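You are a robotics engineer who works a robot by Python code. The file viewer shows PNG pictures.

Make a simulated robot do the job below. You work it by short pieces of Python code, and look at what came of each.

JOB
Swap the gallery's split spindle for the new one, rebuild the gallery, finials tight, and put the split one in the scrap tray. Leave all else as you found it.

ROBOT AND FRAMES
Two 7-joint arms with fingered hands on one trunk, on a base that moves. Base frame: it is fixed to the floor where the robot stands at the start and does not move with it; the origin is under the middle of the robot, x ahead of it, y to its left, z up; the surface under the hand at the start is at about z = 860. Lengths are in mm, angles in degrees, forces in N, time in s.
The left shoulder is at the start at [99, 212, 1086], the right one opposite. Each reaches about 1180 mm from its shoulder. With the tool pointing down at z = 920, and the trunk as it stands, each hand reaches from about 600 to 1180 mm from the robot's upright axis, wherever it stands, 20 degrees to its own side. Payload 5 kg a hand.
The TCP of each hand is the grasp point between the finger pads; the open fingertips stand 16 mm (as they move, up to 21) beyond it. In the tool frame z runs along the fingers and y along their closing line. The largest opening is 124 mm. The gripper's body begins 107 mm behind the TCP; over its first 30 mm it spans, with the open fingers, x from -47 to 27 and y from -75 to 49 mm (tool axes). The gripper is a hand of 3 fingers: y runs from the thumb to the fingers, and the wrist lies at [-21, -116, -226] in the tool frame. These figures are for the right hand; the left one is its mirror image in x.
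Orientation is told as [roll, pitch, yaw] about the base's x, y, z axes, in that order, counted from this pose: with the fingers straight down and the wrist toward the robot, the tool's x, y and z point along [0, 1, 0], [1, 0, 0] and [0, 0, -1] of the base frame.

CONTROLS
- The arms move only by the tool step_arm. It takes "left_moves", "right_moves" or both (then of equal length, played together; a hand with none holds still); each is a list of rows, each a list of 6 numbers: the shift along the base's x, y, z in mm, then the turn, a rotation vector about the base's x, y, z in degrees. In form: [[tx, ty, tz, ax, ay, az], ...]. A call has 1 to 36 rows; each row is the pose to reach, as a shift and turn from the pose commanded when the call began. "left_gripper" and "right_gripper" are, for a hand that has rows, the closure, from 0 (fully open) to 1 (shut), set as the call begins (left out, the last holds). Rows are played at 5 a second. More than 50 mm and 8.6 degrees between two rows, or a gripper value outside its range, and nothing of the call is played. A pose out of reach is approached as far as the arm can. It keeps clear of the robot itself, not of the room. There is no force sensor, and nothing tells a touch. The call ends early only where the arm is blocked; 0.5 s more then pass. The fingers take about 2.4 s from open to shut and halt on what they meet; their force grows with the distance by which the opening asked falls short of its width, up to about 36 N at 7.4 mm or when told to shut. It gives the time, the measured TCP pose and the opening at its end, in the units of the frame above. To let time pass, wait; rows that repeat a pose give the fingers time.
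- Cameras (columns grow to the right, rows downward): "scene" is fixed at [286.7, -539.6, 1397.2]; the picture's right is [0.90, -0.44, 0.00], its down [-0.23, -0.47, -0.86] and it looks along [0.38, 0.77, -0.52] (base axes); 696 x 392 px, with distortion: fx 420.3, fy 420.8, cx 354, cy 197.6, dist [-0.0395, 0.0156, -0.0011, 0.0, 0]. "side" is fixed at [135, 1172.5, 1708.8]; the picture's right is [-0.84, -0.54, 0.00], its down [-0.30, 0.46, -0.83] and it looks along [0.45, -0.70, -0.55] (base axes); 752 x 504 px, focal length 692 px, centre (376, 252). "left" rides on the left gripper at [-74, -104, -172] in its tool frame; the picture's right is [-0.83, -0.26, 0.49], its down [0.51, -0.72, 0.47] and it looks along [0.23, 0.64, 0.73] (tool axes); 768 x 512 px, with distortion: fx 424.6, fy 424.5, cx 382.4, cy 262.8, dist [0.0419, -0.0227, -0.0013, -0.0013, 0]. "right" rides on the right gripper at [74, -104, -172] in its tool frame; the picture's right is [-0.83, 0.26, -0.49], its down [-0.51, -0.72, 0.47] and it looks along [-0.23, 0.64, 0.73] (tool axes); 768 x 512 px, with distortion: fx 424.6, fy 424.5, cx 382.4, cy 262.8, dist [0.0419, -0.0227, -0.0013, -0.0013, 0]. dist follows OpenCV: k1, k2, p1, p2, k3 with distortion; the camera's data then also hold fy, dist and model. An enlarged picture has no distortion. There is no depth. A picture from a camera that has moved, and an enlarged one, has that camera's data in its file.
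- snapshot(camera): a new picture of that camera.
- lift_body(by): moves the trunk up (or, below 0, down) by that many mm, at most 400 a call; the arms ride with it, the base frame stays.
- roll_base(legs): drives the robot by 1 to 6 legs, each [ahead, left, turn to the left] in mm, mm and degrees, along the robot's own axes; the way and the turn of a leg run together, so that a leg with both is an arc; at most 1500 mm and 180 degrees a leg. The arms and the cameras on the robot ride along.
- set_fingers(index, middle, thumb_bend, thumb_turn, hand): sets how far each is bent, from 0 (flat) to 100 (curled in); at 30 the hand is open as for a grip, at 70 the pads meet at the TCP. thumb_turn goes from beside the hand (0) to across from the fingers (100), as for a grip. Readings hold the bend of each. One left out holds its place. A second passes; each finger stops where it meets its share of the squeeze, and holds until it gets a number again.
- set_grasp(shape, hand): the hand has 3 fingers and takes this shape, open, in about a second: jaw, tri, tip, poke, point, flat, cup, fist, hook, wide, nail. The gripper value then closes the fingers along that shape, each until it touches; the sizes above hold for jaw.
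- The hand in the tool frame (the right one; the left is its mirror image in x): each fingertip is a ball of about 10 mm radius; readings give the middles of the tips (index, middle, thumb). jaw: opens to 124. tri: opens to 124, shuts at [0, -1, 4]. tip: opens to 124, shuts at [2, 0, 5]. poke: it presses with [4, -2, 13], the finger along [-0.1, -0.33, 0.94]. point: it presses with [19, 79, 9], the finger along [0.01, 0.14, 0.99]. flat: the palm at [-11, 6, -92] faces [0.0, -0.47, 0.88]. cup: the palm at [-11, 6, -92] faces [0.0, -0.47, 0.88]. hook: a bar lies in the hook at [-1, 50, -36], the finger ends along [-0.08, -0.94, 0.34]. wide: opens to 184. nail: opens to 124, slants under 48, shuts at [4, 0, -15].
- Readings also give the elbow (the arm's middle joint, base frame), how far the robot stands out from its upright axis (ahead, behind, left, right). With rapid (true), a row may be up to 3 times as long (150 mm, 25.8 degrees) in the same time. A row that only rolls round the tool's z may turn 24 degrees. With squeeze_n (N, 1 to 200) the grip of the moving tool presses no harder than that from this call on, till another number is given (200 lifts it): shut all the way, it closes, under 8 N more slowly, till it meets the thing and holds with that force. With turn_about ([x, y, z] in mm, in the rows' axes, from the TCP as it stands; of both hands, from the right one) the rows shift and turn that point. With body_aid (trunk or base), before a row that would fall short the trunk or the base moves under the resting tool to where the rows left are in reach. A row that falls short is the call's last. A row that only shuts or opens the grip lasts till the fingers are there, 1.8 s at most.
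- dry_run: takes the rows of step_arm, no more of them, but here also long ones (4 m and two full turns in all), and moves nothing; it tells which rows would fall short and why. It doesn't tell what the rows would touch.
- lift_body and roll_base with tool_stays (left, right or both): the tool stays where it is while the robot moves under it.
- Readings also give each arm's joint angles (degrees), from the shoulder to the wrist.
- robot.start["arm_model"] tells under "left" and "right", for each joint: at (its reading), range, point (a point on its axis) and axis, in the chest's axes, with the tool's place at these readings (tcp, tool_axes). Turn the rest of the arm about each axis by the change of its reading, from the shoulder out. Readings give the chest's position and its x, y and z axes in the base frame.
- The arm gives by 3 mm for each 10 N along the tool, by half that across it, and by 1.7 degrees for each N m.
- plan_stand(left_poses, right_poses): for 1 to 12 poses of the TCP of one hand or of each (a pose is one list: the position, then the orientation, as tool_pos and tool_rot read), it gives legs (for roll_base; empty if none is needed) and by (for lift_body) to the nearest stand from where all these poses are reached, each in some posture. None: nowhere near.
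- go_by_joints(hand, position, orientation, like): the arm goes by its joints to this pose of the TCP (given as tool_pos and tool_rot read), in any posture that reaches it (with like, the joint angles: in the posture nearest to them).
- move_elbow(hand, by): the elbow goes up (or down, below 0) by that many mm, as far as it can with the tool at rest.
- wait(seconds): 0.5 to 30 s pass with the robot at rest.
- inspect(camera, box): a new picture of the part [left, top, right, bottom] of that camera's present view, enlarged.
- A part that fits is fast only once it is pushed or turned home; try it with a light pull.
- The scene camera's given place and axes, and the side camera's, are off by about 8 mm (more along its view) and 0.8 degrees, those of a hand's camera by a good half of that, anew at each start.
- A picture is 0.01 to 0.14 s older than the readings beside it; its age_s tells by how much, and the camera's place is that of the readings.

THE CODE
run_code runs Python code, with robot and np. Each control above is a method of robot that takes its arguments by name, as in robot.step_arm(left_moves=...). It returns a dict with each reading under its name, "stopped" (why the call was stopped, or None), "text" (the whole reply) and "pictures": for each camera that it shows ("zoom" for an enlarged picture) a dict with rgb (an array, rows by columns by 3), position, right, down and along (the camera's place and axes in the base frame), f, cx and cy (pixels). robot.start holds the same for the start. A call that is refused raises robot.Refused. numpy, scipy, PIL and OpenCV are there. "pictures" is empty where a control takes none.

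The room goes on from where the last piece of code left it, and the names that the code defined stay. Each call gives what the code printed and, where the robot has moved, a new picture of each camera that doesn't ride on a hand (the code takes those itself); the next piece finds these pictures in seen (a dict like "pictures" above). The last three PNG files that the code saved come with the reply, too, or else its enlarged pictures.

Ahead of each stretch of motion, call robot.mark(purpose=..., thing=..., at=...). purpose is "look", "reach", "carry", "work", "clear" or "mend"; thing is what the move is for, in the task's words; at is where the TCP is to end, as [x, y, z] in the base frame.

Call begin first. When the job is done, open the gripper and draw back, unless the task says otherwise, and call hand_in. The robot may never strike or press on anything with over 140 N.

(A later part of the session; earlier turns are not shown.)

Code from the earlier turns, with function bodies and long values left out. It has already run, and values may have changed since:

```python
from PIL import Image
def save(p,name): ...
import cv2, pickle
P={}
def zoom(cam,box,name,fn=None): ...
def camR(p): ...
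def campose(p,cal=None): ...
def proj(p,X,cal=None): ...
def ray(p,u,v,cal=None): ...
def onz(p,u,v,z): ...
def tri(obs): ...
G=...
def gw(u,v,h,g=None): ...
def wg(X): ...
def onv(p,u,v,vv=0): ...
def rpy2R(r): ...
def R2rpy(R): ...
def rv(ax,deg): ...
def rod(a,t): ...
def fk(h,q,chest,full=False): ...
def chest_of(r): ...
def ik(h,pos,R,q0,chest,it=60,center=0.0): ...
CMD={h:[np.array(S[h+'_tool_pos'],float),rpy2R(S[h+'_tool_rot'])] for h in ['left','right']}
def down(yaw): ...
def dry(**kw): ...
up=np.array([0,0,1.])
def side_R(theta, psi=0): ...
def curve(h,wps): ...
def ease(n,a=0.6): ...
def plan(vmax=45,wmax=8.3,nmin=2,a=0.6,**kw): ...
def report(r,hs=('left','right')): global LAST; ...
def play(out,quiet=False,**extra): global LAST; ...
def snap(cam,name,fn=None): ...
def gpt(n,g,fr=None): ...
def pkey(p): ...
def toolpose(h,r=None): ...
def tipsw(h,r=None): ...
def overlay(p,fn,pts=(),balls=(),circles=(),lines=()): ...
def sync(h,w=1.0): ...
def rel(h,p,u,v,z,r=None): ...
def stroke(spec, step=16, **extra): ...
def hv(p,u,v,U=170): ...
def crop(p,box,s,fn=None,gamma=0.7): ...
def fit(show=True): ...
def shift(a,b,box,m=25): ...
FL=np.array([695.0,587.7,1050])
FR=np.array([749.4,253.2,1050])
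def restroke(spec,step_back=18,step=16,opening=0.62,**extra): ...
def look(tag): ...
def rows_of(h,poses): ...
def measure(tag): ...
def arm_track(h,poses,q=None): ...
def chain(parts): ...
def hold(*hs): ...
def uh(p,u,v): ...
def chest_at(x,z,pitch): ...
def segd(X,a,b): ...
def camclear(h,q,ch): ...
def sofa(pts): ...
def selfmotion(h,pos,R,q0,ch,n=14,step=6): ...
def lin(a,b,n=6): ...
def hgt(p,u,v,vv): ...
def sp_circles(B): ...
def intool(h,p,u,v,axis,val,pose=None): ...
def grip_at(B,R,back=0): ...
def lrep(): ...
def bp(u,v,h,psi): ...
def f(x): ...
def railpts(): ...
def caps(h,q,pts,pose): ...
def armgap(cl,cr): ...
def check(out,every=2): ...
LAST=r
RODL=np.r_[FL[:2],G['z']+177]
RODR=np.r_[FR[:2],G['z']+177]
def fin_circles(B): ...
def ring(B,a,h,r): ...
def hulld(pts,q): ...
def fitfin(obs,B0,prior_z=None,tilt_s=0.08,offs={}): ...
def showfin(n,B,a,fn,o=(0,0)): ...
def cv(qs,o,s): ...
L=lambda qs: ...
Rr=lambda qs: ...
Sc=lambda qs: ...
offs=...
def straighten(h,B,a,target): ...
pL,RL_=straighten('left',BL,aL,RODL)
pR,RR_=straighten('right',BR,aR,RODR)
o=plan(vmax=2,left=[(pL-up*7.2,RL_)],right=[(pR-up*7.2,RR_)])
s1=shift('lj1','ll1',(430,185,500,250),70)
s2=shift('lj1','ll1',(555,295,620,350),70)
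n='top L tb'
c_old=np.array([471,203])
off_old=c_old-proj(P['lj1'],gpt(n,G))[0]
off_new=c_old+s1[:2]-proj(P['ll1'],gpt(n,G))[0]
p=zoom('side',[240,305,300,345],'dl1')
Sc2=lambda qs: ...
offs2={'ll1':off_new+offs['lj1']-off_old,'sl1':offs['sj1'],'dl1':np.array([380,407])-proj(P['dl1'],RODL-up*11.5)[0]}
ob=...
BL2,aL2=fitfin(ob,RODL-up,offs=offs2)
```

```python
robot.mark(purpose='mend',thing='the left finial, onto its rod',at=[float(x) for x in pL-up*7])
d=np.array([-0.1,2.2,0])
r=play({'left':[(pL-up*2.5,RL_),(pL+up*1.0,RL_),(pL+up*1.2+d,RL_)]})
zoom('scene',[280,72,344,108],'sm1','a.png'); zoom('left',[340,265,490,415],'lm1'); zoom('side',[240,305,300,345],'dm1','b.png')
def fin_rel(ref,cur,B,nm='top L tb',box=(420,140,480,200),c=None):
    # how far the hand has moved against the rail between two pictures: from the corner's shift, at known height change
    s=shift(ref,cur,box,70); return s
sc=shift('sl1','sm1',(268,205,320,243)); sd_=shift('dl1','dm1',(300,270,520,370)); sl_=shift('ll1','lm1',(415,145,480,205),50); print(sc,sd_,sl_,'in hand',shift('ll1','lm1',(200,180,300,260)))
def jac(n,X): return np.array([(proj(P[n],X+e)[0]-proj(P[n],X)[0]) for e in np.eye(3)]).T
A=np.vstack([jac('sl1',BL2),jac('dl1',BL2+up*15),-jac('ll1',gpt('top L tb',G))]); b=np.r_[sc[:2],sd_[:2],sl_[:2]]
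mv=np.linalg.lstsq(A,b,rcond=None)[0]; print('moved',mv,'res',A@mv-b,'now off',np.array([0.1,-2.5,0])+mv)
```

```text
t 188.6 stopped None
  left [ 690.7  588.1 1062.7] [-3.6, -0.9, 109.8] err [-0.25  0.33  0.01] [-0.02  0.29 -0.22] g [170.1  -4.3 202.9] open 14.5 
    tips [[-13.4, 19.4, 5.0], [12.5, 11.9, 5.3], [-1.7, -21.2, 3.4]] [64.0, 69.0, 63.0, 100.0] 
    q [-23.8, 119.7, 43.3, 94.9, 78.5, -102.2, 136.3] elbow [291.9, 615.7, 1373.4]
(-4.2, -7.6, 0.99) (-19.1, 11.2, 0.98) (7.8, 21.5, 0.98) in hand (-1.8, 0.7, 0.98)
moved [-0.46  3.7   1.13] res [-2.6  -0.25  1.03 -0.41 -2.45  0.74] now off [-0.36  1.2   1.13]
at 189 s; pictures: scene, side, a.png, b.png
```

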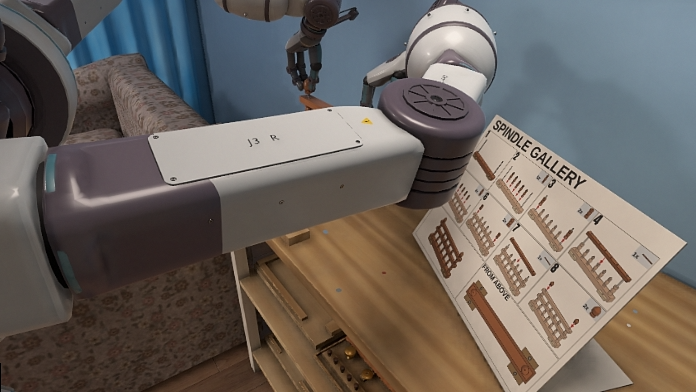

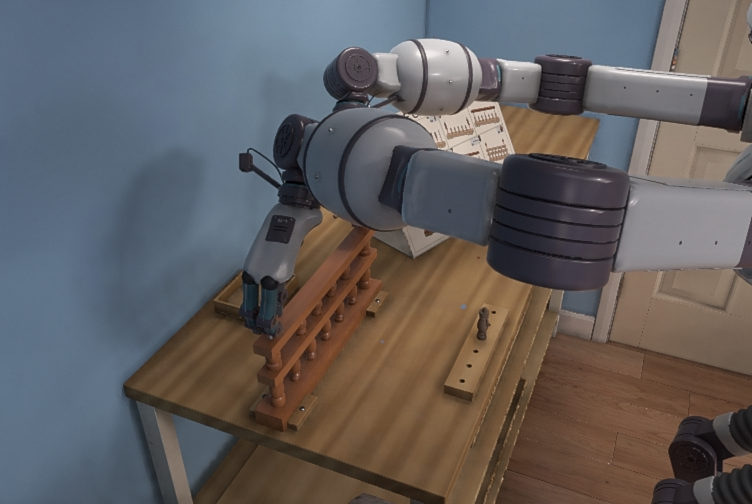

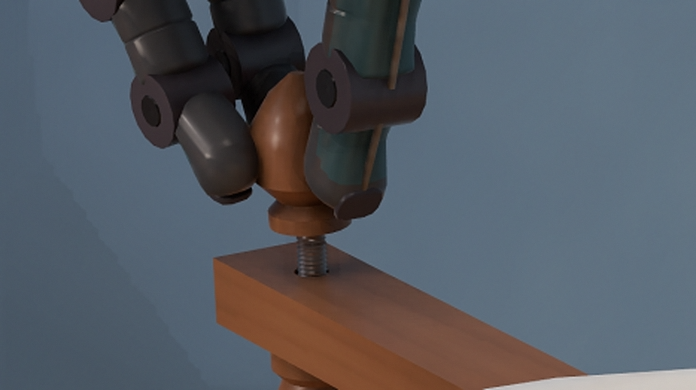

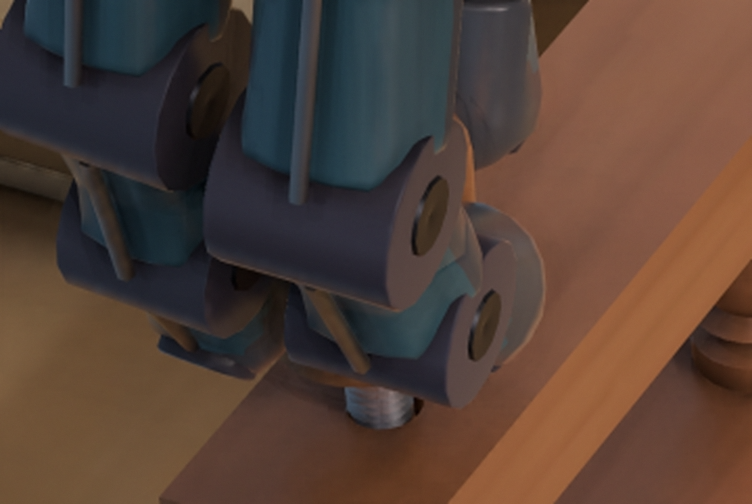

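```python
d=np.array([0.1,1.9,0])
r=play({'left':[(pL+d-up*z,RL_) for z in (0,1.5,3.2)]})
zoom('scene',[280,72,344,108],'sn1','a.png'); print(shift('sm1','sn1',(268,200,320,236)))
if LAST['left_tool_pos'][2]-CMD['left'][0][2]<1.6:
    r=play({'left':[(pL+d-up*z,RL_) for z in (5,7)]})
    zoom('scene',[280,72,344,108],'sn1','a.png'); print(shift('sm1','sn1',(268,200,320,236),40))
zoom('left',[340,265,490,415],'ln1','b.png')
```

```text
t 189.6 stopped None
  left [ 691.5  587.9 1062.9] [-3.9, -0.9, 109.9] err [0.35 0.43 4.61] [ 0.09  0.01 -0.13] g [169.8  -3.5 203.1] open 14.1 
    tips [[-13.4, 19.4, 5.0], [12.5, 11.9, 5.3], [-1.7, -21.2, 3.4]] [64.0, 69.0, 63.0, 100.0] 
    q [-23.9, 119.6, 43.2, 95.0, 78.3, -101.9, 136.4] elbow [291.9, 615.7, 1373.4]
(1.9, 3.6, 0.98)
at 190 s; pictures: scene, side, a.png, b.png
```

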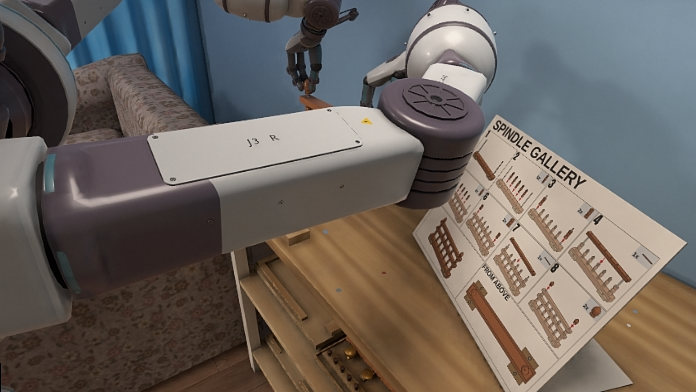

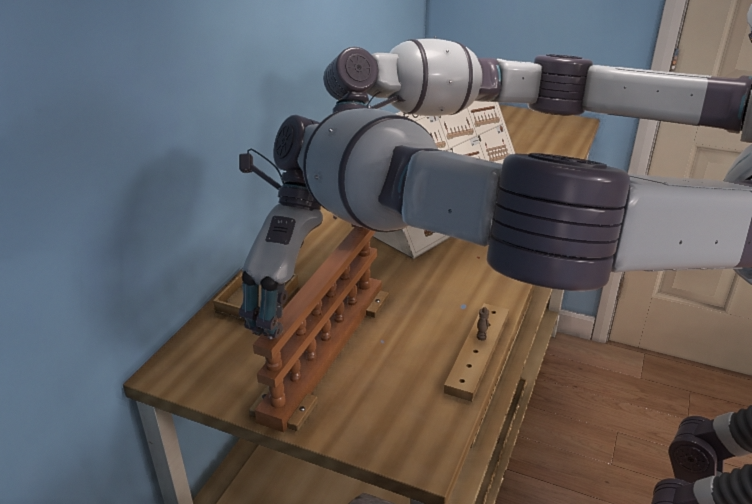

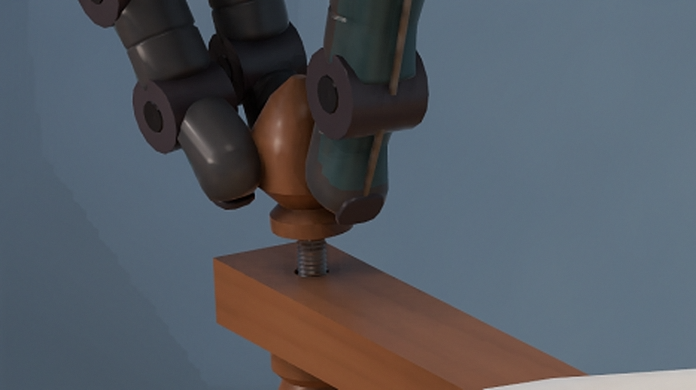

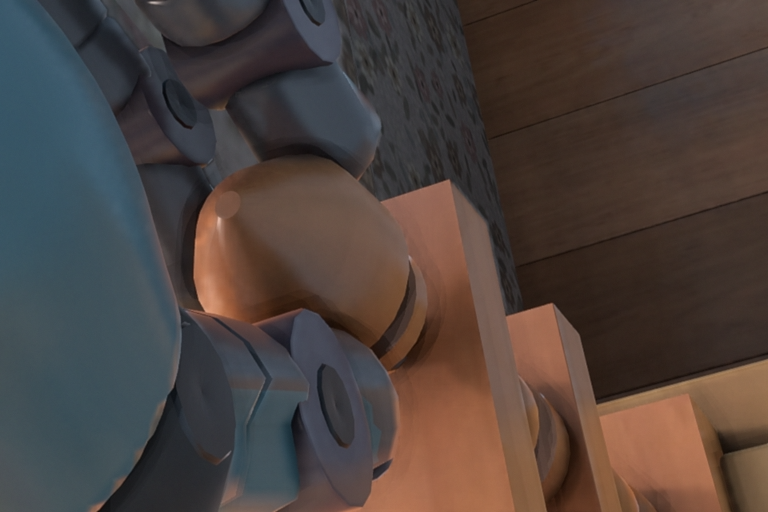

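```python
zoom('side',[240,305,300,345],'dn1')
sc=shift('sl1','sn1',(268,205,320,243)); sd_=shift('dl1','dn1',(300,270,520,370)); sl_=shift('ll1','ln1',(415,145,480,205),50); print(sc,sd_,sl_,'in hand',shift('ll1','ln1',(200,180,300,260)),shift('ll1','ln1',(375,280,430,370)))
b=np.r_[sc[:2],sd_[:2],sl_[:2]]; print('moved since first stop',np.linalg.lstsq(A,b,rcond=None)[0])
print('vs on-rod picture (scene)',shift('sK11','sn1',(262,215,322,250)),shift('sK11','sl1',(262,215,322,250)),shift('sL1','sn1',(262,215,322,250)), jac('sn1',RODL))
a=crop(P['dn1'],(270,330,470,450),4,None,0.6); b_=crop(P['dj1'],(270,330,470,450),4,None,0.6); Image.fromarray(np.vstack([a,b_])).save('a.png')
a=crop(P['sK11'],(255,200,370,290),6,None,0.7); b_=crop(P['sn1'],(255,200,370,290),6,None,0.7); Image.fromarray(np.vstack([a,b_])).save('b.png')
print(jac('dn1',RODL),proj(P['dn1'],RODL),proj(P['dn1'],RODL-up*11.5))
crop(P['lK11'],(130,150,480,400),2,'c.png',0.8)
```

```text
(-2.3, -4.0, 0.98) (-21.7, 19.6, 0.98) (1.3, 18.5, 0.97) in hand (-2.1, -4.1, 0.98) (0.2, -2.2, 0.7)
moved since first stop [ 0.08  3.78 -0.27]
vs on-rod picture (scene) (0.3, -9.1, 0.86) (2.5, -2.9, 0.89) (1.0, -10.0, 0.88) [[ 3.54 -1.34 -0.17]
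 [-0.46 -1.04 -3.72]]
[[-6.5  -5.43 -0.75]
 [-2.92  4.62 -6.46]] [[374.37 327.23]] [[382.96 401.05]]
at 190 s; pictures: a.png, b.png, c.png
```

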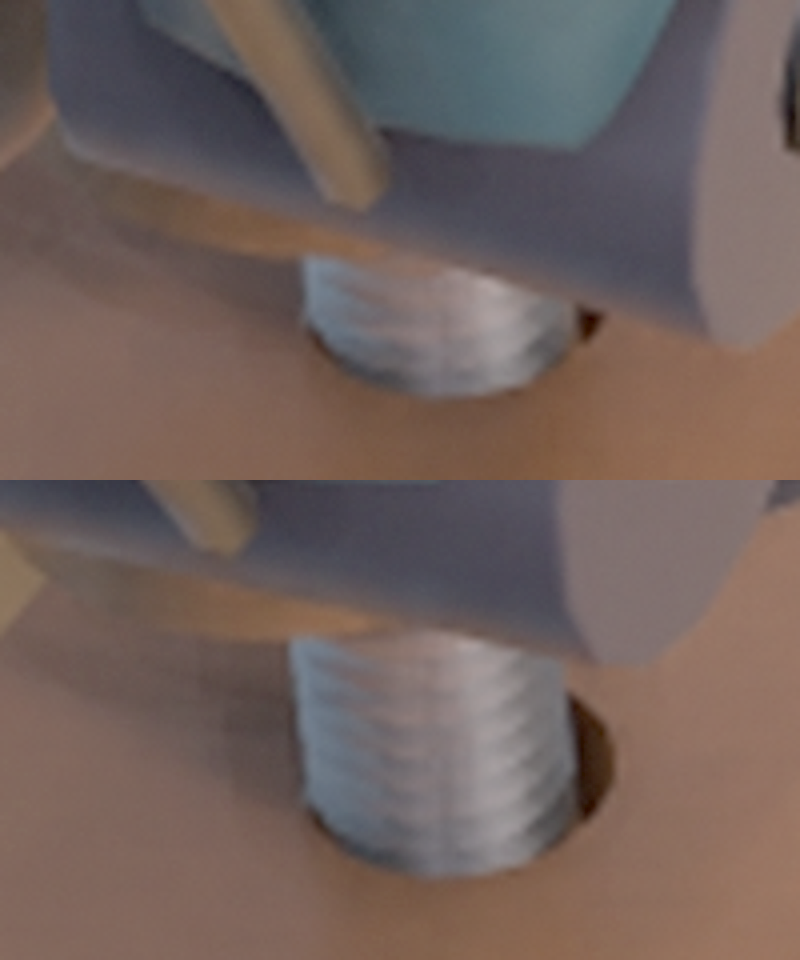

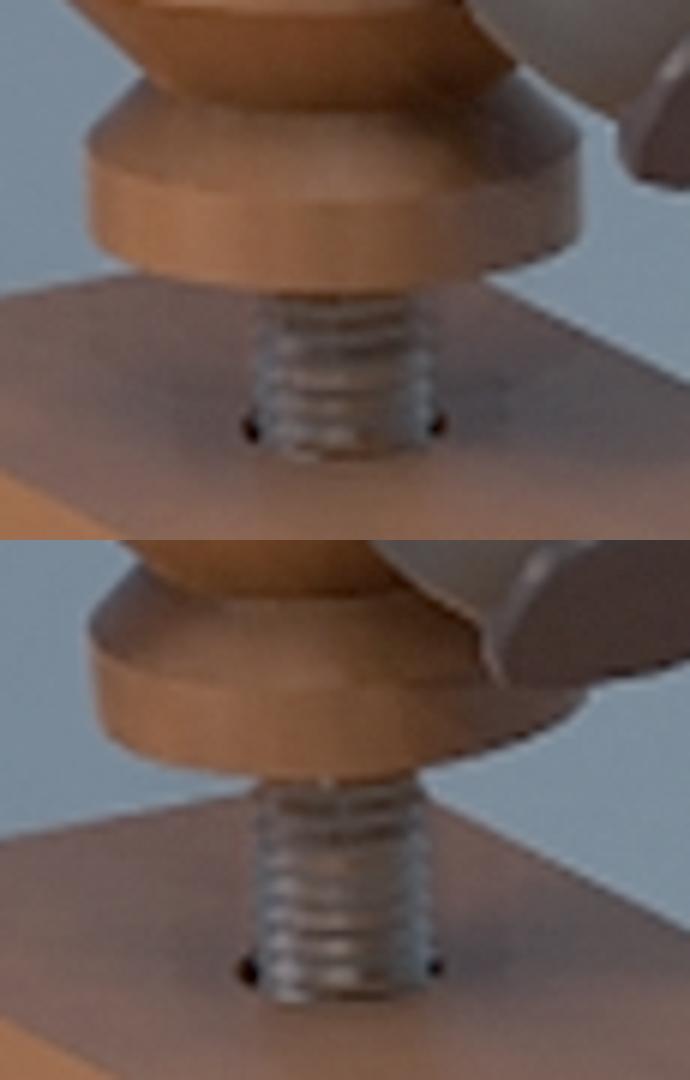

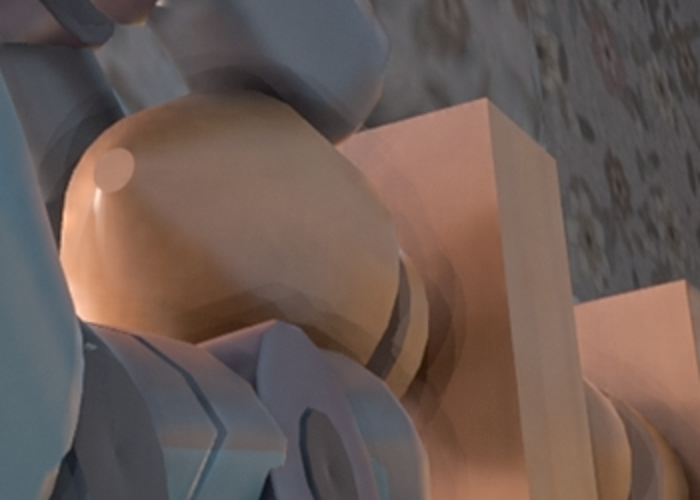

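```python
e=np.array([-0.55,-1.1,0])
r=play({'left':[(pL+d-up*1.0,RL_),(pL+d+e*0.5-up*1.0,RL_),(pL+d+e*1.0-up*1.2,RL_),(pL+d+e*1.3-up*1.5,RL_),(pL+d+e*1.3-up*2.8,RL_)]})
zoom('scene',[280,72,344,108],'so1','a.png'); zoom('side',[240,305,300,345],'do1'); zoom('left',[340,265,490,415],'lo1')
sc=shift('sn1','so1',(268,205,320,243)); sd_=shift('dn1','do1',(280,290,500,390)); sl_=shift('ln1','lo1',(415,165,480,225),50); print(sc,sd_,sl_)
print('moved',np.linalg.lstsq(A,np.r_[sc[:2],sd_[:2],sl_[:2]],rcond=None)[0])
```

```text
t 190.8 stopped None
  left [ 690.2  585.7 1058.8] [-3.8, -1.0, 109.8] err [-0.24 -0.34  0.11] [ 0.15  0.14 -0.23] g [167.9  -5.2 199. ] open 14.8 
    tips [[-13.4, 19.4, 5.0], [12.5, 11.9, 5.3], [-1.7, -21.2, 3.4]] [63.0, 69.0, 63.0, 100.0] 
    q [-24.0, 119.7, 43.1, 95.2, 78.5, -102.0, 136.8] elbow [292.7, 617.4, 1371.8]
(-0.1, 12.1, 0.85) (19.4, 9.7, 0.99) (0.4, -18.7, 0.98)
moved [-0.98 -2.08 -2.5 ]
at 191 s; pictures: scene, side, a.png
```

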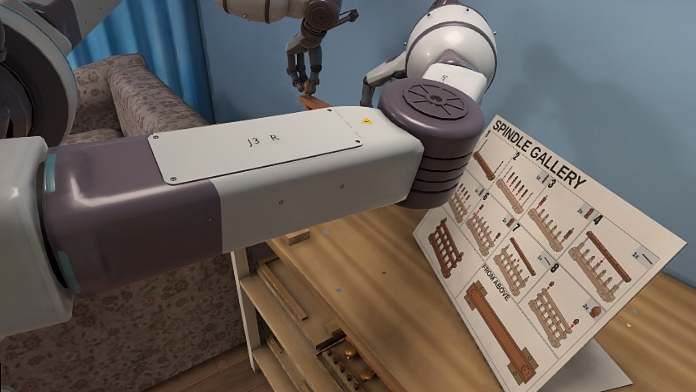

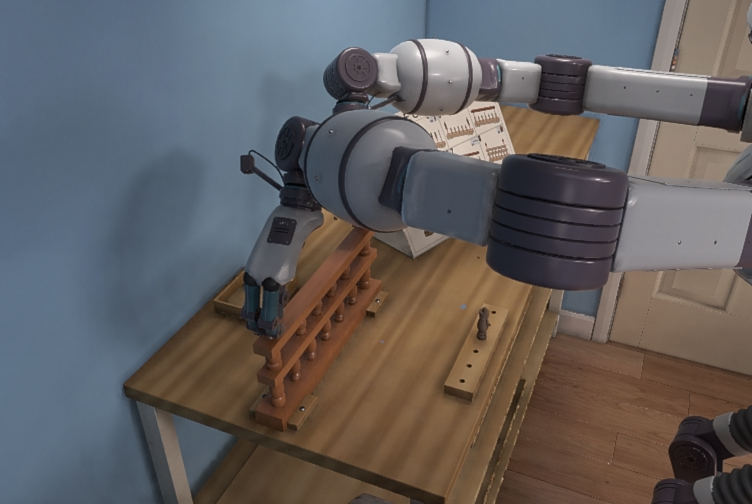

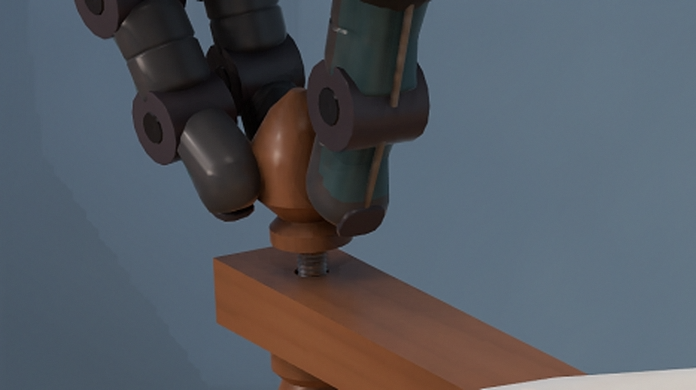

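```python
pL2=pL+d+e*1.0
robot.mark(purpose='work',thing='screw the finials on',at=[float(x) for x in FR])
r=play({'left':[(pL2-up*z,RL_) for z in (4.5,6.2,7.6)]})
zoom('scene',[280,72,344,108],'sp1','a.png'); print('L foot vs gap 2.7',shift('sG1','sp1',(268,240,322,276),45))
zoom('right',[280,265,430,415],'rp1')
def spin(h,axis_pt,ang,dz,n):
    p0,R0_=CMD[h]; out=[]
    for t in ease(n,0.15):
        Q=rv([0,0,1],ang*t); v=p0-axis_pt; out.append((axis_pt+Q@v+up*dz*t,Q@R0_))
    return out
o={'left':spin('left',RODL,-190,-1.0,26),'right':spin('right',RODR+np.array([0,-0.3,0]),-180,-1.8,26)}
check(o,5); rr=dry(**o)
```

```text
t 191.9 stopped None
  left [ 690.5  587.4 1054.4] [-3.8, -1.1, 109.8] err [-0.1   1.03  0.51] [ 0.24  0.17 -0.23] g [169.5  -4.6 194.6] open 14.7 
    tips [[-13.4, 19.4, 5.0], [12.5, 11.9, 5.3], [-1.7, -21.2, 3.4]] [63.0, 69.0, 63.0, 100.0] 
    q [-24.3, 119.7, 43.0, 95.1, 78.4, -101.6, 136.9] elbow [293.4, 619.5, 1371.3]
L foot vs gap 2.7 (-0.1, -7.7, 0.82)
 0 | l [169.  -5. 194.] q[-23. 118.  43.  98.  75. -99. 132.] e0 elb[ 270. -404.  508.] cam110 sofa361 | r [-172.    0.  194.] q[114.   1. -76.  59. 112. -81. -63.] e0 elb[-574. -267.  349.] cam68 gap 135
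 5 | l [172.  -4. 194.] q[-17. 108.  41. 106.  62. -84. 103.] e0 elb[ 320. -468.  473.] cam110 sofa329 | r [-172.   -1.  194.] q[116.  10. -82.  76.  99. -61. -23.] e0 elb[-641. -278.  366.] cam107 gap 150
10 | l [173.  -2. 194.] q[-12.  97.  41. 106.  66. -64.  60.] e0 elb[ 352. -527.  418.] cam110 sofa281 | r [-171.   -2.  193.] q[124.  11. -92.  88.  76. -57.  32.] e0 elb[-654. -285.  420.] cam110 gap 185
15 | l [173.   2. 194.] q[-14.  96.  42.  96.  98. -52.   1.] e0 elb[ 354. -530.  412.] cam110 sofa275 | r [-170.   -2.  193.] q[128.   6. -96.  89.  63. -75.  77.] e0 elb[-606. -277.  451.] cam110 gap 182
20 | l [171.   4. 193.] q[-24. 105.  46.  80. 132. -63. -54.] e0 elb[ 328. -474.  444.] cam93 sofa294 | r [-169.   -2.  192.] q[128.  -4. -97.  80.  66. -96. 105.] e0 elb[-531. -270.  455.] cam110 gap 156
25 | l [169.   4. 193.] q[-34. 115.  50.  65. 144. -85. -88.] e0 elb[ 283. -401.  460.] cam62 sofa310 | r [-168.   -1.  192.] q[ 126.  -12.  -96.   65.   72. -111.  126.] e0 elb[-462. -271.  438.] cam110 gap 137
25 | l [169.   4. 193.] q[-34. 115.  50.  65. 144. -85. -88.] e0 elb[ 283. -401.  460.] cam62 sofa310 | r [-168.   -1.  192.] q[ 126.  -12.  -96.   65.   72. -111.  126.] e0 elb[-462. -271.  438.] cam110 gap 137
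every row is in reach
left fingertips at the last pose, as now bent (base frame): [[690.0, 567.0, 1049.0], [713.0, 579.0, 1047.0], [695.0, 608.0, 1050.0]]
right fingertips at the last pose, as now bent (base frame): [[769.0, 247.0, 1048.0], [749.0, 233.0, 1048.0], [738.0, 272.0, 1048.0]]
at 192 s; pictures: scene, side, a.png
```

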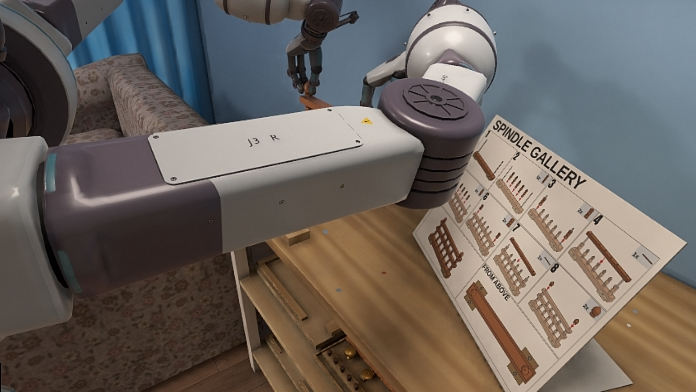

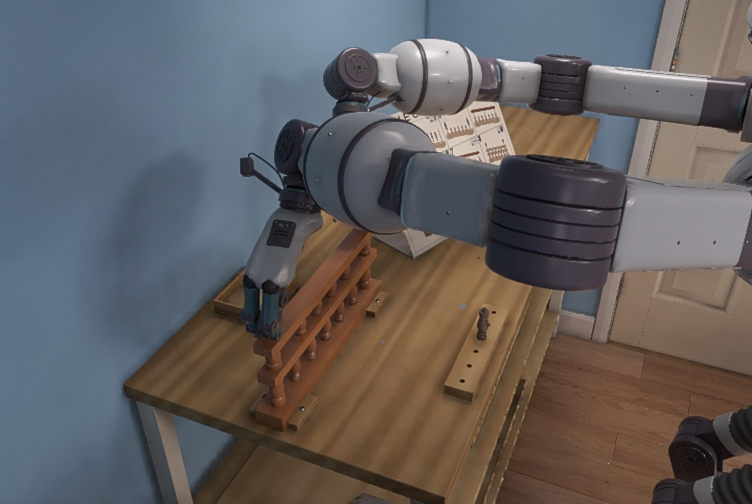

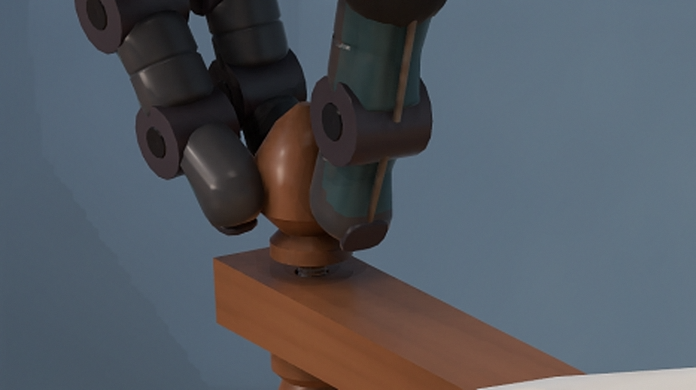

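```python
o={'left':spin('left',RODL,-180,-1.3,25),'right':spin('right',RODR+np.array([0,-0.3,0]),-178,-1.8,25)}
r=play(o)
zoom('scene',[280,72,344,108],'sq1','a.png'); zoom('scene',[352,108,416,144],'sq2','b.png'); zoom('side',[335,195,395,245],'dq2','c.png')
zoom('left',[340,265,490,415],'lq1'); zoom('right',[280,265,430,415],'rq1')
```

```text
t 197.4 stopped None
  left [ 700.6  589.5 1053.4] [-3.5, -0.6, -70.0] err [1.2  0.47 0.81] [ 0.33 -0.28 -0.02] g [169.9   5.7 193.6] open 14.2 
    tips [[-13.4, 18.1, 4.8], [13.4, 11.1, 5.3], [-0.9, -22.4, 3.3]] [64.0, 70.0, 63.0, 100.0] 
    q [-31.8, 111.2, 50.7, 69.3, 141.5, -78.1, -78.9] elbow [255.7, 648.4, 1317.5]
  right [ 751.6  255.  1053.5] [-1.0, -0.9, -52.9] err [3.28 0.24 1.6 ] [-0.12 -0.33  0.1 ] g [-168.4    2.3  193.7] open 18.8 
    tips [[12.3, 17.9, 4.3], [-12.0, 18.3, 4.0], [0.2, -19.9, 4.1]] [65.0, 65.0, 64.0, 100.0] 
    q [125.7, -11.3, -95.3, 66.4, 70.3, -111.3, 124.8] elbow [531.8, -81.3, 1294.4]
at 197 s; pictures: scene, side, a.png, b.png, c.png
```

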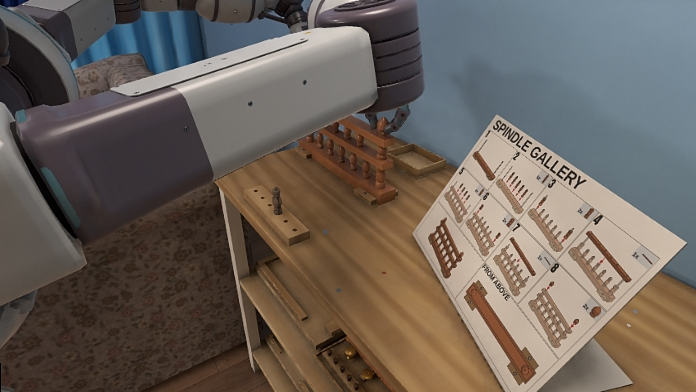

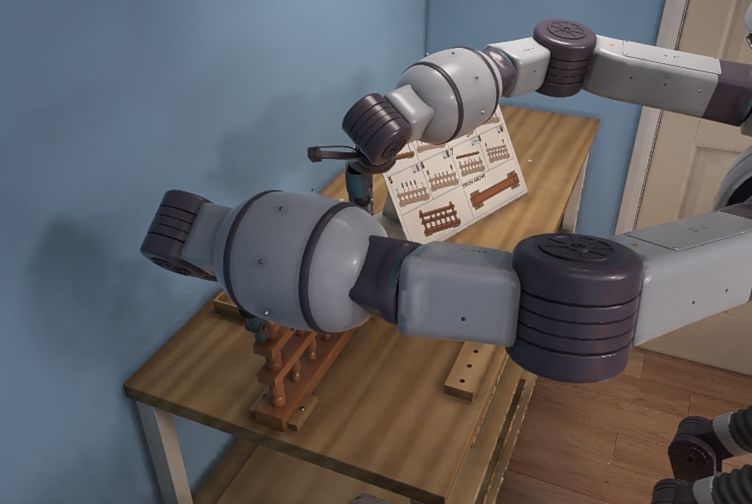

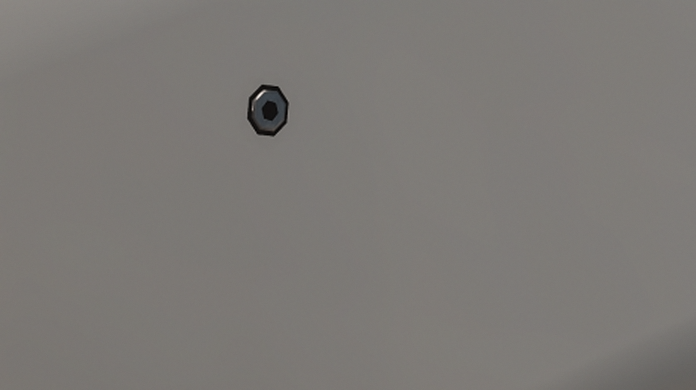

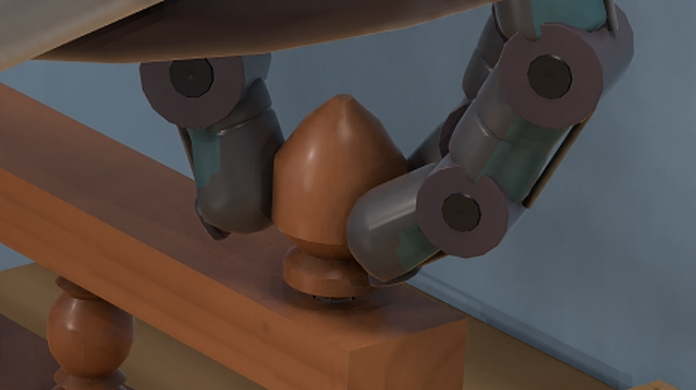

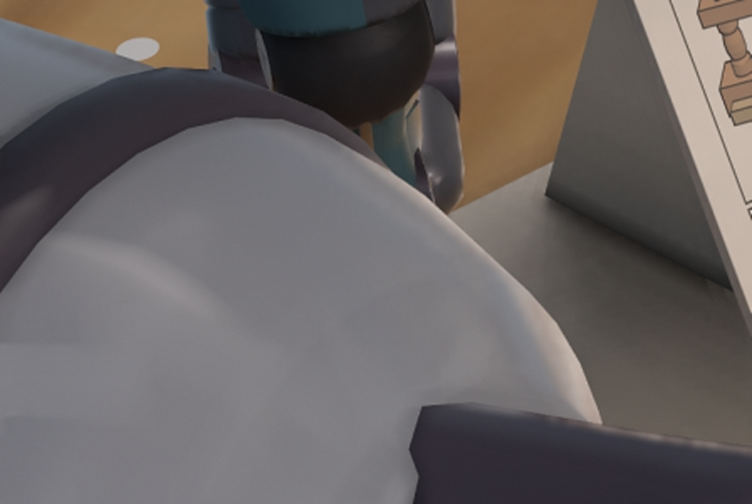

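```python
CMD['right'][0]+=np.array([1.0,0.3,0.0]); CMD['left'][0]+=np.array([0.3,0.3,0.0])
DONE={'left':180,'right':178}
def gapL(n): return 2.69-shift('sG1',n,(272,238,340,276),45)[1]/3.72
def gapR(n): return 2.40-shift('sG2',n,(285,250,345,305),45)[1]/4.2
YW={'left':-70,'right':-53}; K=0
def tighten(spec,first=False,step=16,**extra):
    # spec: hand -> (yaw_start,yaw_end)
    global K; K+=1
    C_={'left':FL,'right':FR}; z={h:max(0,5-DONE[h]/360*1.25) for h in spec}
    p0={h:C_[h]+up*z[h] for h in spec}
    o=stroke({h:(p0[h] if first else CMD[h][0].copy(),p0[h],YW[h],s[0]) for h,s in spec.items()},18)
    o={h:[(CMD[h][0].copy(),CMD[h][1].copy())]+([(p0[h],down(YW[h]))] if first else [])+ps for h,ps in o.items()}
    r=play(o,quiet=True,**{h+'_gripper':0.62 for h in spec})
    if r['stopped']: return r
    zoom('scene',[280,72,344,108],'sT%d'%K,'a.png'); zoom('left',[340,265,490,415],'lT%da'%K); zoom('right',[280,265,430,415],'rT%da'%K)
    print('before stroke',K,DONE,'left gap',round(gapL('sT%d'%K),2),shift('sG1','sT%d'%K,(272,238,340,276),45),'regrip err',{h:(toolpose(h)[0]-CMD[h][0]).round(1) for h in spec})
    o=stroke({h:(p0[h],p0[h]-up*min(z[h],0.7),s[0],s[1]) for h,s in spec.items()},step); o={h:[(CMD[h][0].copy(),CMD[h][1].copy())]+ps for h,ps in o.items()}
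    r=play(o,**{h+'_gripper':1.0 for h in spec},**extra)
    for h,s in spec.items(): YW[h]=s[1]; DONE[h]+=s[0]-s[1]
    zoom('scene',[352,108,416,144],'sU%d'%K,'b.png'); zoom('left',[340,265,490,415],'lT%db'%K); zoom('right',[280,265,430,415],'rT%db'%K)
    print('after',DONE,'right gap',round(gapR('sU%d'%K),2),shift('sG2','sU%d'%K,(285,250,345,305),45))
    return r
print('right gap now',gapR('sq2'))
r=tighten({'left':(112,-72),'right':(123,-54)},first=True)
```

```text
right gap now 4.614285714285714
before stroke 1 {'left': 180, 'right': 178} left gap 4.33 (-0.7, -6.1, 0.97) regrip err {'left': array([-0.1,  0. , -0.1]), 'right': array([-0.8, -0.2, -0.3])}
t 206.9 stopped None
  left [ 696.8  589.1 1054. ] [0.7, -0.1, -71.9] err [1.8  1.4  0.33] [ 0.12 -0.7   0.1 ] g [170.1   1.9 194.2] open 20.1 
    tips [[-12.7, 18.0, 3.8], [13.2, 16.2, 4.6], [0.5, -20.4, 3.0]] [65.0, 67.0, 63.0, 100.0] 
    q [-27.0, 109.4, 47.7, 73.3, 139.8, -75.6, -80.6] elbow [240.2, 655.2, 1315.3]
  right [ 749.8  254.  1052.7] [0.1, -0.2, -54.1] err [ 0.4   0.8  -0.98] [-0.1 -0.2 -0.1] g [-169.1    0.3  192.9] open 19.0 
    tips [[13.6, 16.0, 4.5], [-12.7, 16.8, 5.1], [0.2, -22.2, 3.3]] [66.0, 66.0, 62.0, 100.0] 
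    q [128.1, -10.7, -96.9, 67.3, 73.4, -109.7, 127.0] elbow [532.0, -87.6, 1306.1]
after {'left': 364, 'right': 355} right gap 4.11 (-4.3, -7.2, 0.73)
at 207 s; pictures: scene, side, a.png, b.png
```

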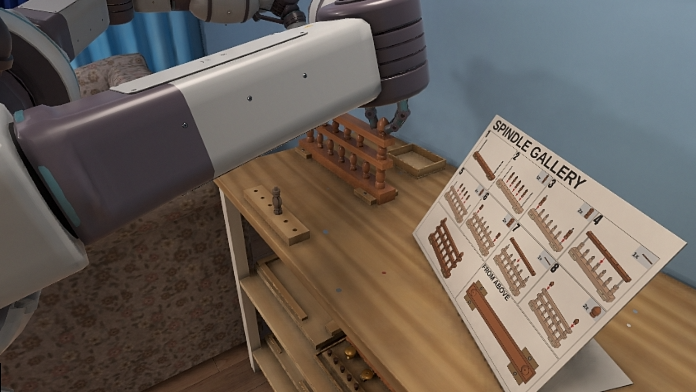

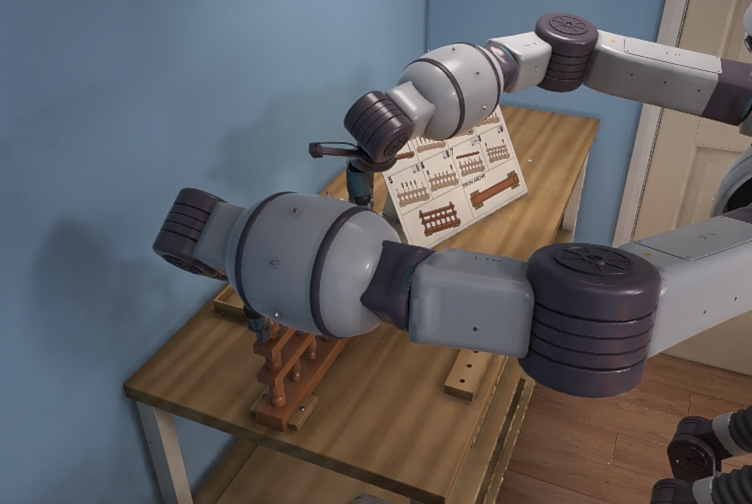

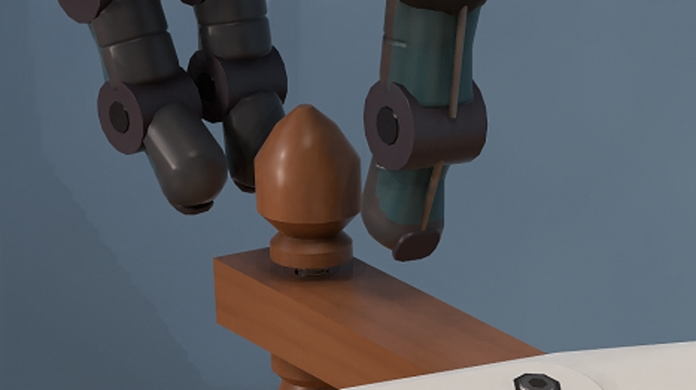

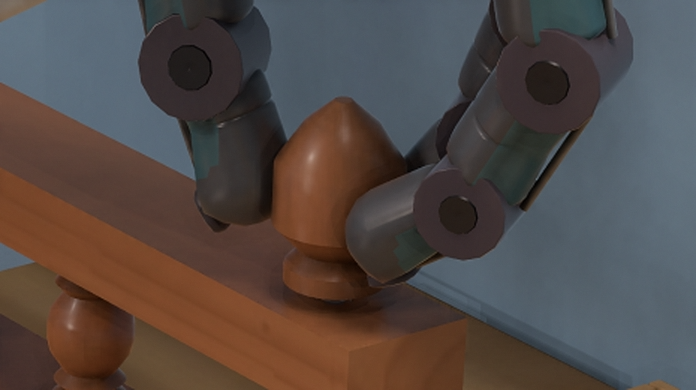

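```python
def gapR(n): return 2.40-shift('sG2',n,(312,96,376,150),45)[1]/4.2
print(gapR('sq2'),gapR('sU1'))
for it in range(5):
    exp_l=5-DONE['left']/360*1.25
    r=tighten({'left':(112,-72),'right':(123,-54)})
    if r['stopped'] or abs(gapL('sT%d'%K)-exp_l)>0.5 or abs(gapR('sU%d'%K)-(5-DONE['right']/360*1.25))>0.7: print('check'); break
```

```text
4.447619047619048 3.757142857142857
before stroke 2 {'left': 364, 'right': 355} left gap 3.77 (-0.5, -4.0, 0.98) regrip err {'left': array([ 0.4,  0.1, -0.6]), 'right': array([-0.1,  1.5, -1.2])}
t 216.5 stopped None
  left [ 696.4  587.  1052.8] [0.5, -0.5, -72.0] err [ 1.4  -0.7  -0.24] [-0.32 -0.63  0.  ] g [168.1   1.2 193. ] open 16.2 
    tips [[-13.1, 16.3, 4.9], [12.9, 15.3, 3.8], [-0.4, -22.5, 3.9]] [65.0, 67.0, 63.0, 100.0] 
    q [-27.7, 109.6, 47.4, 73.0, 140.5, -75.4, -81.3] elbow [238.8, 654.3, 1316.7]
  right [ 751.2  252.7 1053.4] [0.3, -0.2, -54.0] err [ 1.8  -0.5   0.33] [ 0.01 -0.36  0.  ] g [-170.6    1.5  193.6] open 16.7 
    tips [[11.9, 14.7, 5.0], [-11.7, 16.0, 5.1], [0.5, -23.4, 3.1]] [66.0, 66.0, 62.0, 100.0] 
    q [125.2, -10.5, -94.0, 67.4, 69.4, -111.5, 126.4] elbow [534.3, -90.7, 1290.6]
after {'left': 548, 'right': 532} right gap 2.97 (-5.3, -5.0, 0.72)
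before stroke 3 {'left': 548, 'right': 532} left gap 3.09 (-0.3, -1.5, 0.97) regrip err {'left': array([-1.3, -1.1,  1.6]), 'right': array([ 0.2, -1.1, -2.4])}
t 226.3 stopped None
  left [ 698.1  589.1 1052.5] [0.9, -0.2, -72.2] err [3.1 1.4 0.1] [ 0.09 -0.92 -0.2 ] g [169.9   3.2 192.7] open 18.6 
    tips [[-11.9, 17.1, 4.8], [12.5, 15.5, 3.9], [0.0, -21.9, 3.6]] [65.0, 67.0, 62.0, 100.0] 
    q [-28.3, 109.6, 47.1, 73.3, 140.4, -74.7, -81.9] elbow [238.1, 652.0, 1318.2]
  right [ 751.4  254.4 1053. ] [0.3, -0.1, -54.2] err [2.   1.2  0.55] [ 0.09 -0.3  -0.2 ] g [-169.     2.   193.2] open 19.8 
    tips [[13.3, 15.1, 4.2], [-13.7, 18.3, 3.5], [0.9, -20.9, 3.5]] [67.0, 65.0, 62.0, 100.0] 
    q [125.7, -10.7, -95.8, 67.3, 71.1, -110.3, 127.1] elbow [531.1, -87.5, 1297.1]
after {'left': 732, 'right': 709} right gap 2.61 (-3.1, -2.2, 0.73)
before stroke 4 {'left': 732, 'right': 709} left gap 2.56 (-0.3, 0.5, 0.97) regrip err {'left': array([-0.5, -0.3,  0.6]), 'right': array([ 0.5,  0.5, -0.2])}
t 235.5 stopped None
  left [ 697.3  589.4 1051.2] [0.7, -0.6, -72.0] err [ 2.3   1.7  -0.56] [-0.35 -0.85  0.  ] g [170.4   2.4 191.4] open 18.3 
    tips [[-12.9, 17.3, 4.9], [12.4, 15.1, 3.9], [-1.6, -21.2, 3.3]] [65.0, 67.0, 62.0, 100.0] 
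    q [-27.1, 110.0, 45.0, 73.1, 141.7, -74.3, -82.4] elbow [239.9, 653.7, 1322.6]
  right [ 750.3  253.4 1050.9] [0.1, 0.0, -54.1] err [ 0.9   0.2  -0.94] [ 0.06 -0.08 -0.1 ] g [-169.8    0.7  191.1] open 17.0 
    tips [[11.8, 16.6, 5.1], [-12.5, 18.2, 5.4], [0.6, -20.8, 4.0]] [65.0, 65.0, 64.0, 100.0] 
    q [124.0, -10.5, -93.5, 67.3, 68.7, -111.8, 126.3] elbow [536.2, -89.7, 1287.6]
after {'left': 916, 'right': 886} right gap 1.04 (-4.7, 0.1, 0.73)
check
at 236 s; pictures: scene, side, a.png, b.png
```

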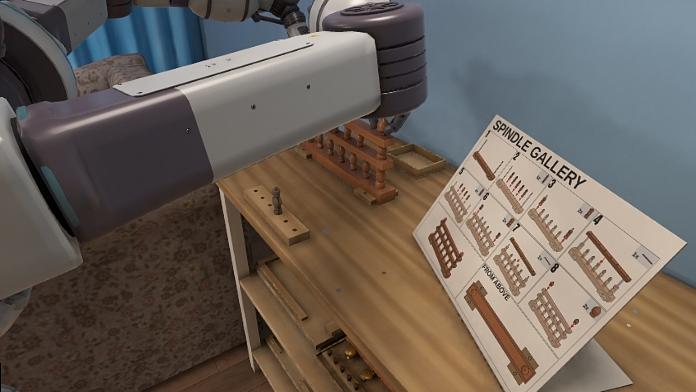

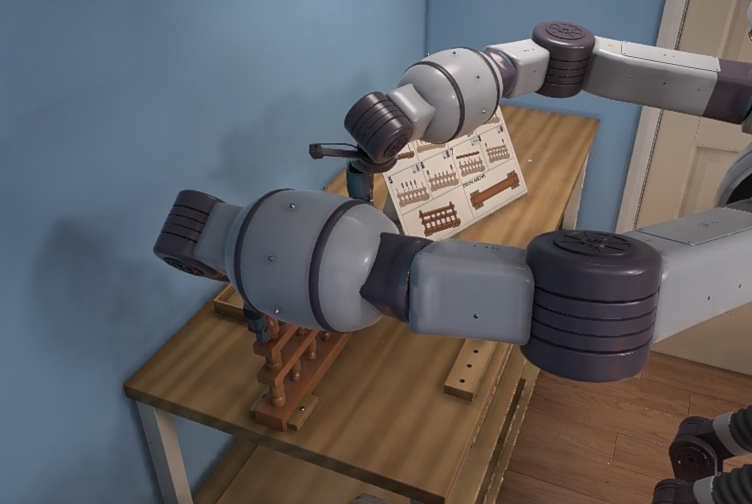

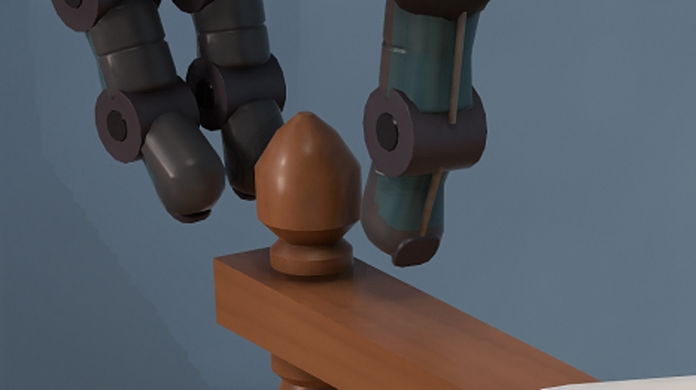

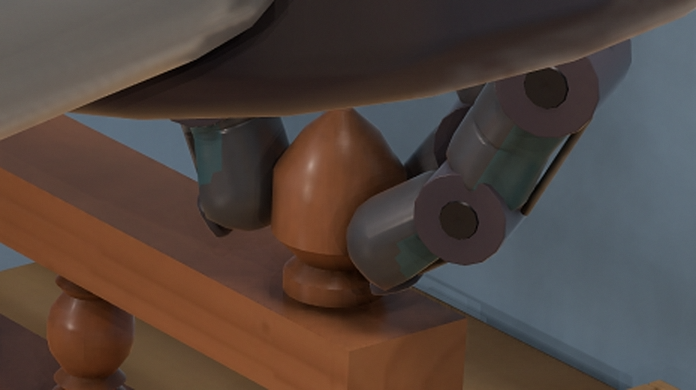

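```python
def gapR(n): return 3.77-shift('sU1',n,(278,235,340,300),45)[1]/4.1
print([round(gapR('sU%d'%k),2) for k in range(1,K+1)])
for it in range(2):
    r=tighten({'left':(112,-72),'right':(123,-54)})
    if r['stopped']: break
```

```text
[3.77, 3.16, 2.6, 1.94]
before stroke 5 {'left': 916, 'right': 886} left gap 1.94 (-0.1, 2.8, 0.97) regrip err {'left': array([-0.4, -1.2, -0.4]), 'right': array([ 0.6, -0.1, -1.4])}
t 245.1 stopped None
  left [ 697.   587.9 1050.6] [0.5, -0.1, -72.2] err [ 2.    0.2  -0.52] [ 0.06 -0.51 -0.2 ] g [168.9   1.9 190.8] open 20.5 
    tips [[-12.0, 16.5, 5.0], [11.7, 15.9, 4.0], [-0.5, -22.5, 3.2]] [66.0, 67.0, 61.0, 100.0] 
    q [-25.3, 110.6, 43.2, 73.1, 142.1, -74.5, -82.5] elbow [243.5, 651.7, 1324.4]
  right [ 750.3  254.2 1050.5] [0.1, -0.4, -54.0] err [ 0.9   1.   -0.72] [-0.26 -0.32  0.  ] g [-169.     0.9  190.7] open 16.5 
    tips [[13.0, 15.5, 5.0], [-13.2, 17.6, 4.6], [0.7, -20.3, 2.7]] [66.0, 65.0, 63.0, 100.0] 
    q [126.3, -10.7, -95.7, 67.4, 71.4, -110.5, 127.0] elbow [532.3, -85.5, 1295.9]
after {'left': 1100, 'right': 1063} right gap 1.33 (-7.3, 2.1, 0.65)
before stroke 6 {'left': 1100, 'right': 1063} left gap 1.35 (-0.4, 5.0, 0.94) regrip err {'left': array([-0.3,  0.5,  0. ]), 'right': array([0.2, 0.2, 0.2])}
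t 254.8 stopped None
  left [ 697.   589.9 1050.6] [0.8, -0.4, -72.3] err [2.   2.2  0.12] [-0.14 -0.88 -0.3 ] g [170.9   2.2 190.8] open 20.3 
    tips [[-11.9, 17.2, 3.5], [13.0, 15.1, 3.8], [0.1, -22.6, 2.7]] [66.0, 67.0, 62.0, 100.0] 
    q [-24.1, 110.5, 42.3, 73.3, 142.6, -74.3, -82.8] elbow [242.6, 651.1, 1324.6]
  right [ 750.4  254.5 1050.7] [0.1, -0.2, -53.7] err [1.   1.3  0.09] [-0.1 -0.2  0.3] g [-168.7    1.   190.9] open 17.0 
    tips [[13.2, 16.0, 4.7], [-11.8, 17.3, 4.8], [1.5, -21.3, 2.8]] [66.0, 65.0, 63.0, 100.0] 
    q [125.7, -10.4, -94.2, 67.8, 69.8, -111.6, 126.4] elbow [530.5, -91.5, 1288.1]
after {'left': 1284, 'right': 1240} right gap 0.7 (-11.5, 42.7, 0.63)
at 255 s; pictures: scene, side, a.png, b.png
```

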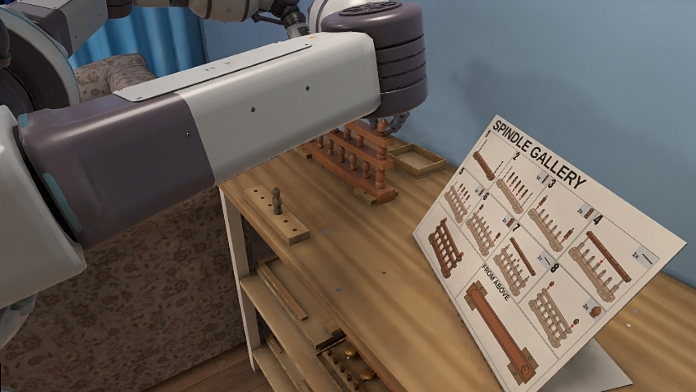

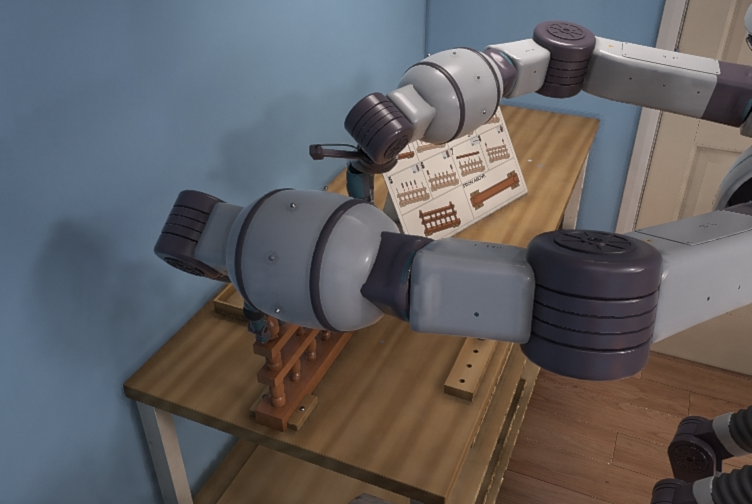

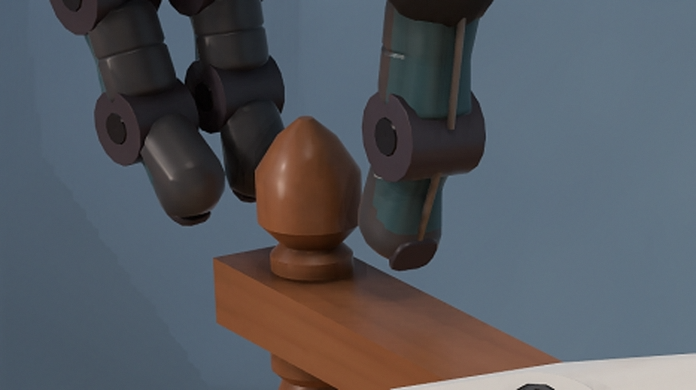

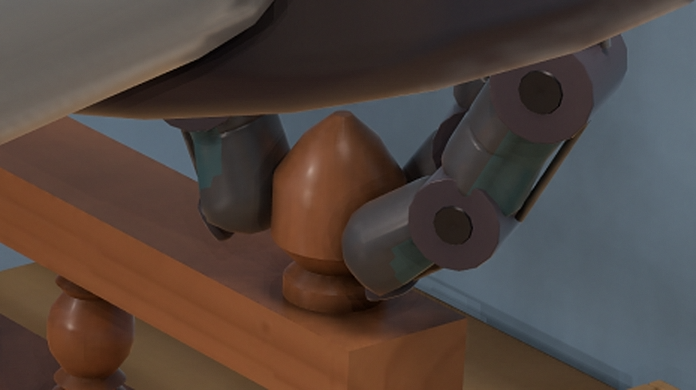

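```python
r=tighten({'left':(112,-72),'right':(123,-54)})
def enh(n,box,s=3):
    a=np.asarray(P[n]['rgb']).astype(np.float32)[box[1]:box[3],box[0]:box[2]]
    g=np.log(a[...,0]+5); d=cv2.GaussianBlur(g,(0,0),1.5)-cv2.GaussianBlur(g,(0,0),10)
    return cv2.resize(np.clip(128+d*2500,0,255).astype(np.uint8),None,fx=s,fy=s)
Image.fromarray(np.vstack([np.hstack([enh('lT%da'%K,(160,140,450,400),2),enh('lT%db'%K,(160,140,450,400),2)]),np.hstack([enh('rT%da'%K,(370,160,660,420),2),enh('rT%db'%K,(370,160,660,420),2)])])).save('c.png')
```

```text
before stroke 7 {'left': 1284, 'right': 1240} left gap 0.89 (-1.0, 6.7, 0.91) regrip err {'left': array([ 0.5, -1.5,  0.9]), 'right': array([-1.4,  2. , -0.1])}
t 264.4 stopped None
  left [ 695.8  589.5 1049.4] [0.7, -0.4, -71.9] err [ 0.8  1.8 -0.6] [-0.16 -0.79  0.1 ] g [170.7   1.  189.6] open 18.4 
    tips [[-12.2, 19.1, 3.9], [13.7, 15.7, 3.8], [-1.3, -21.2, 4.6]] [65.0, 67.0, 64.0, 100.0] 
    q [-24.3, 110.4, 42.2, 73.2, 142.7, -74.1, -82.7] elbow [240.6, 652.2, 1324.2]
  right [ 750.4  252.7 1050.1] [-0.2, 0.1, -54.1] err [ 1.  -0.5  0.1] [-0.04  0.22 -0.1 ] g [-170.5    0.7  190.3] open 17.5 
    tips [[13.3, 16.1, 5.0], [-13.5, 16.2, 4.9], [0.2, -22.0, 2.6]] [66.0, 66.0, 62.0, 100.0] 
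    q [127.2, -10.6, -96.5, 67.3, 72.8, -109.9, 126.9] elbow [531.9, -88.8, 1298.9]
after {'left': 1468, 'right': 1417} right gap 0.26 (-9.5, 44.0, 0.62)
at 264 s; pictures: scene, side, a.png, b.png, c.png
```

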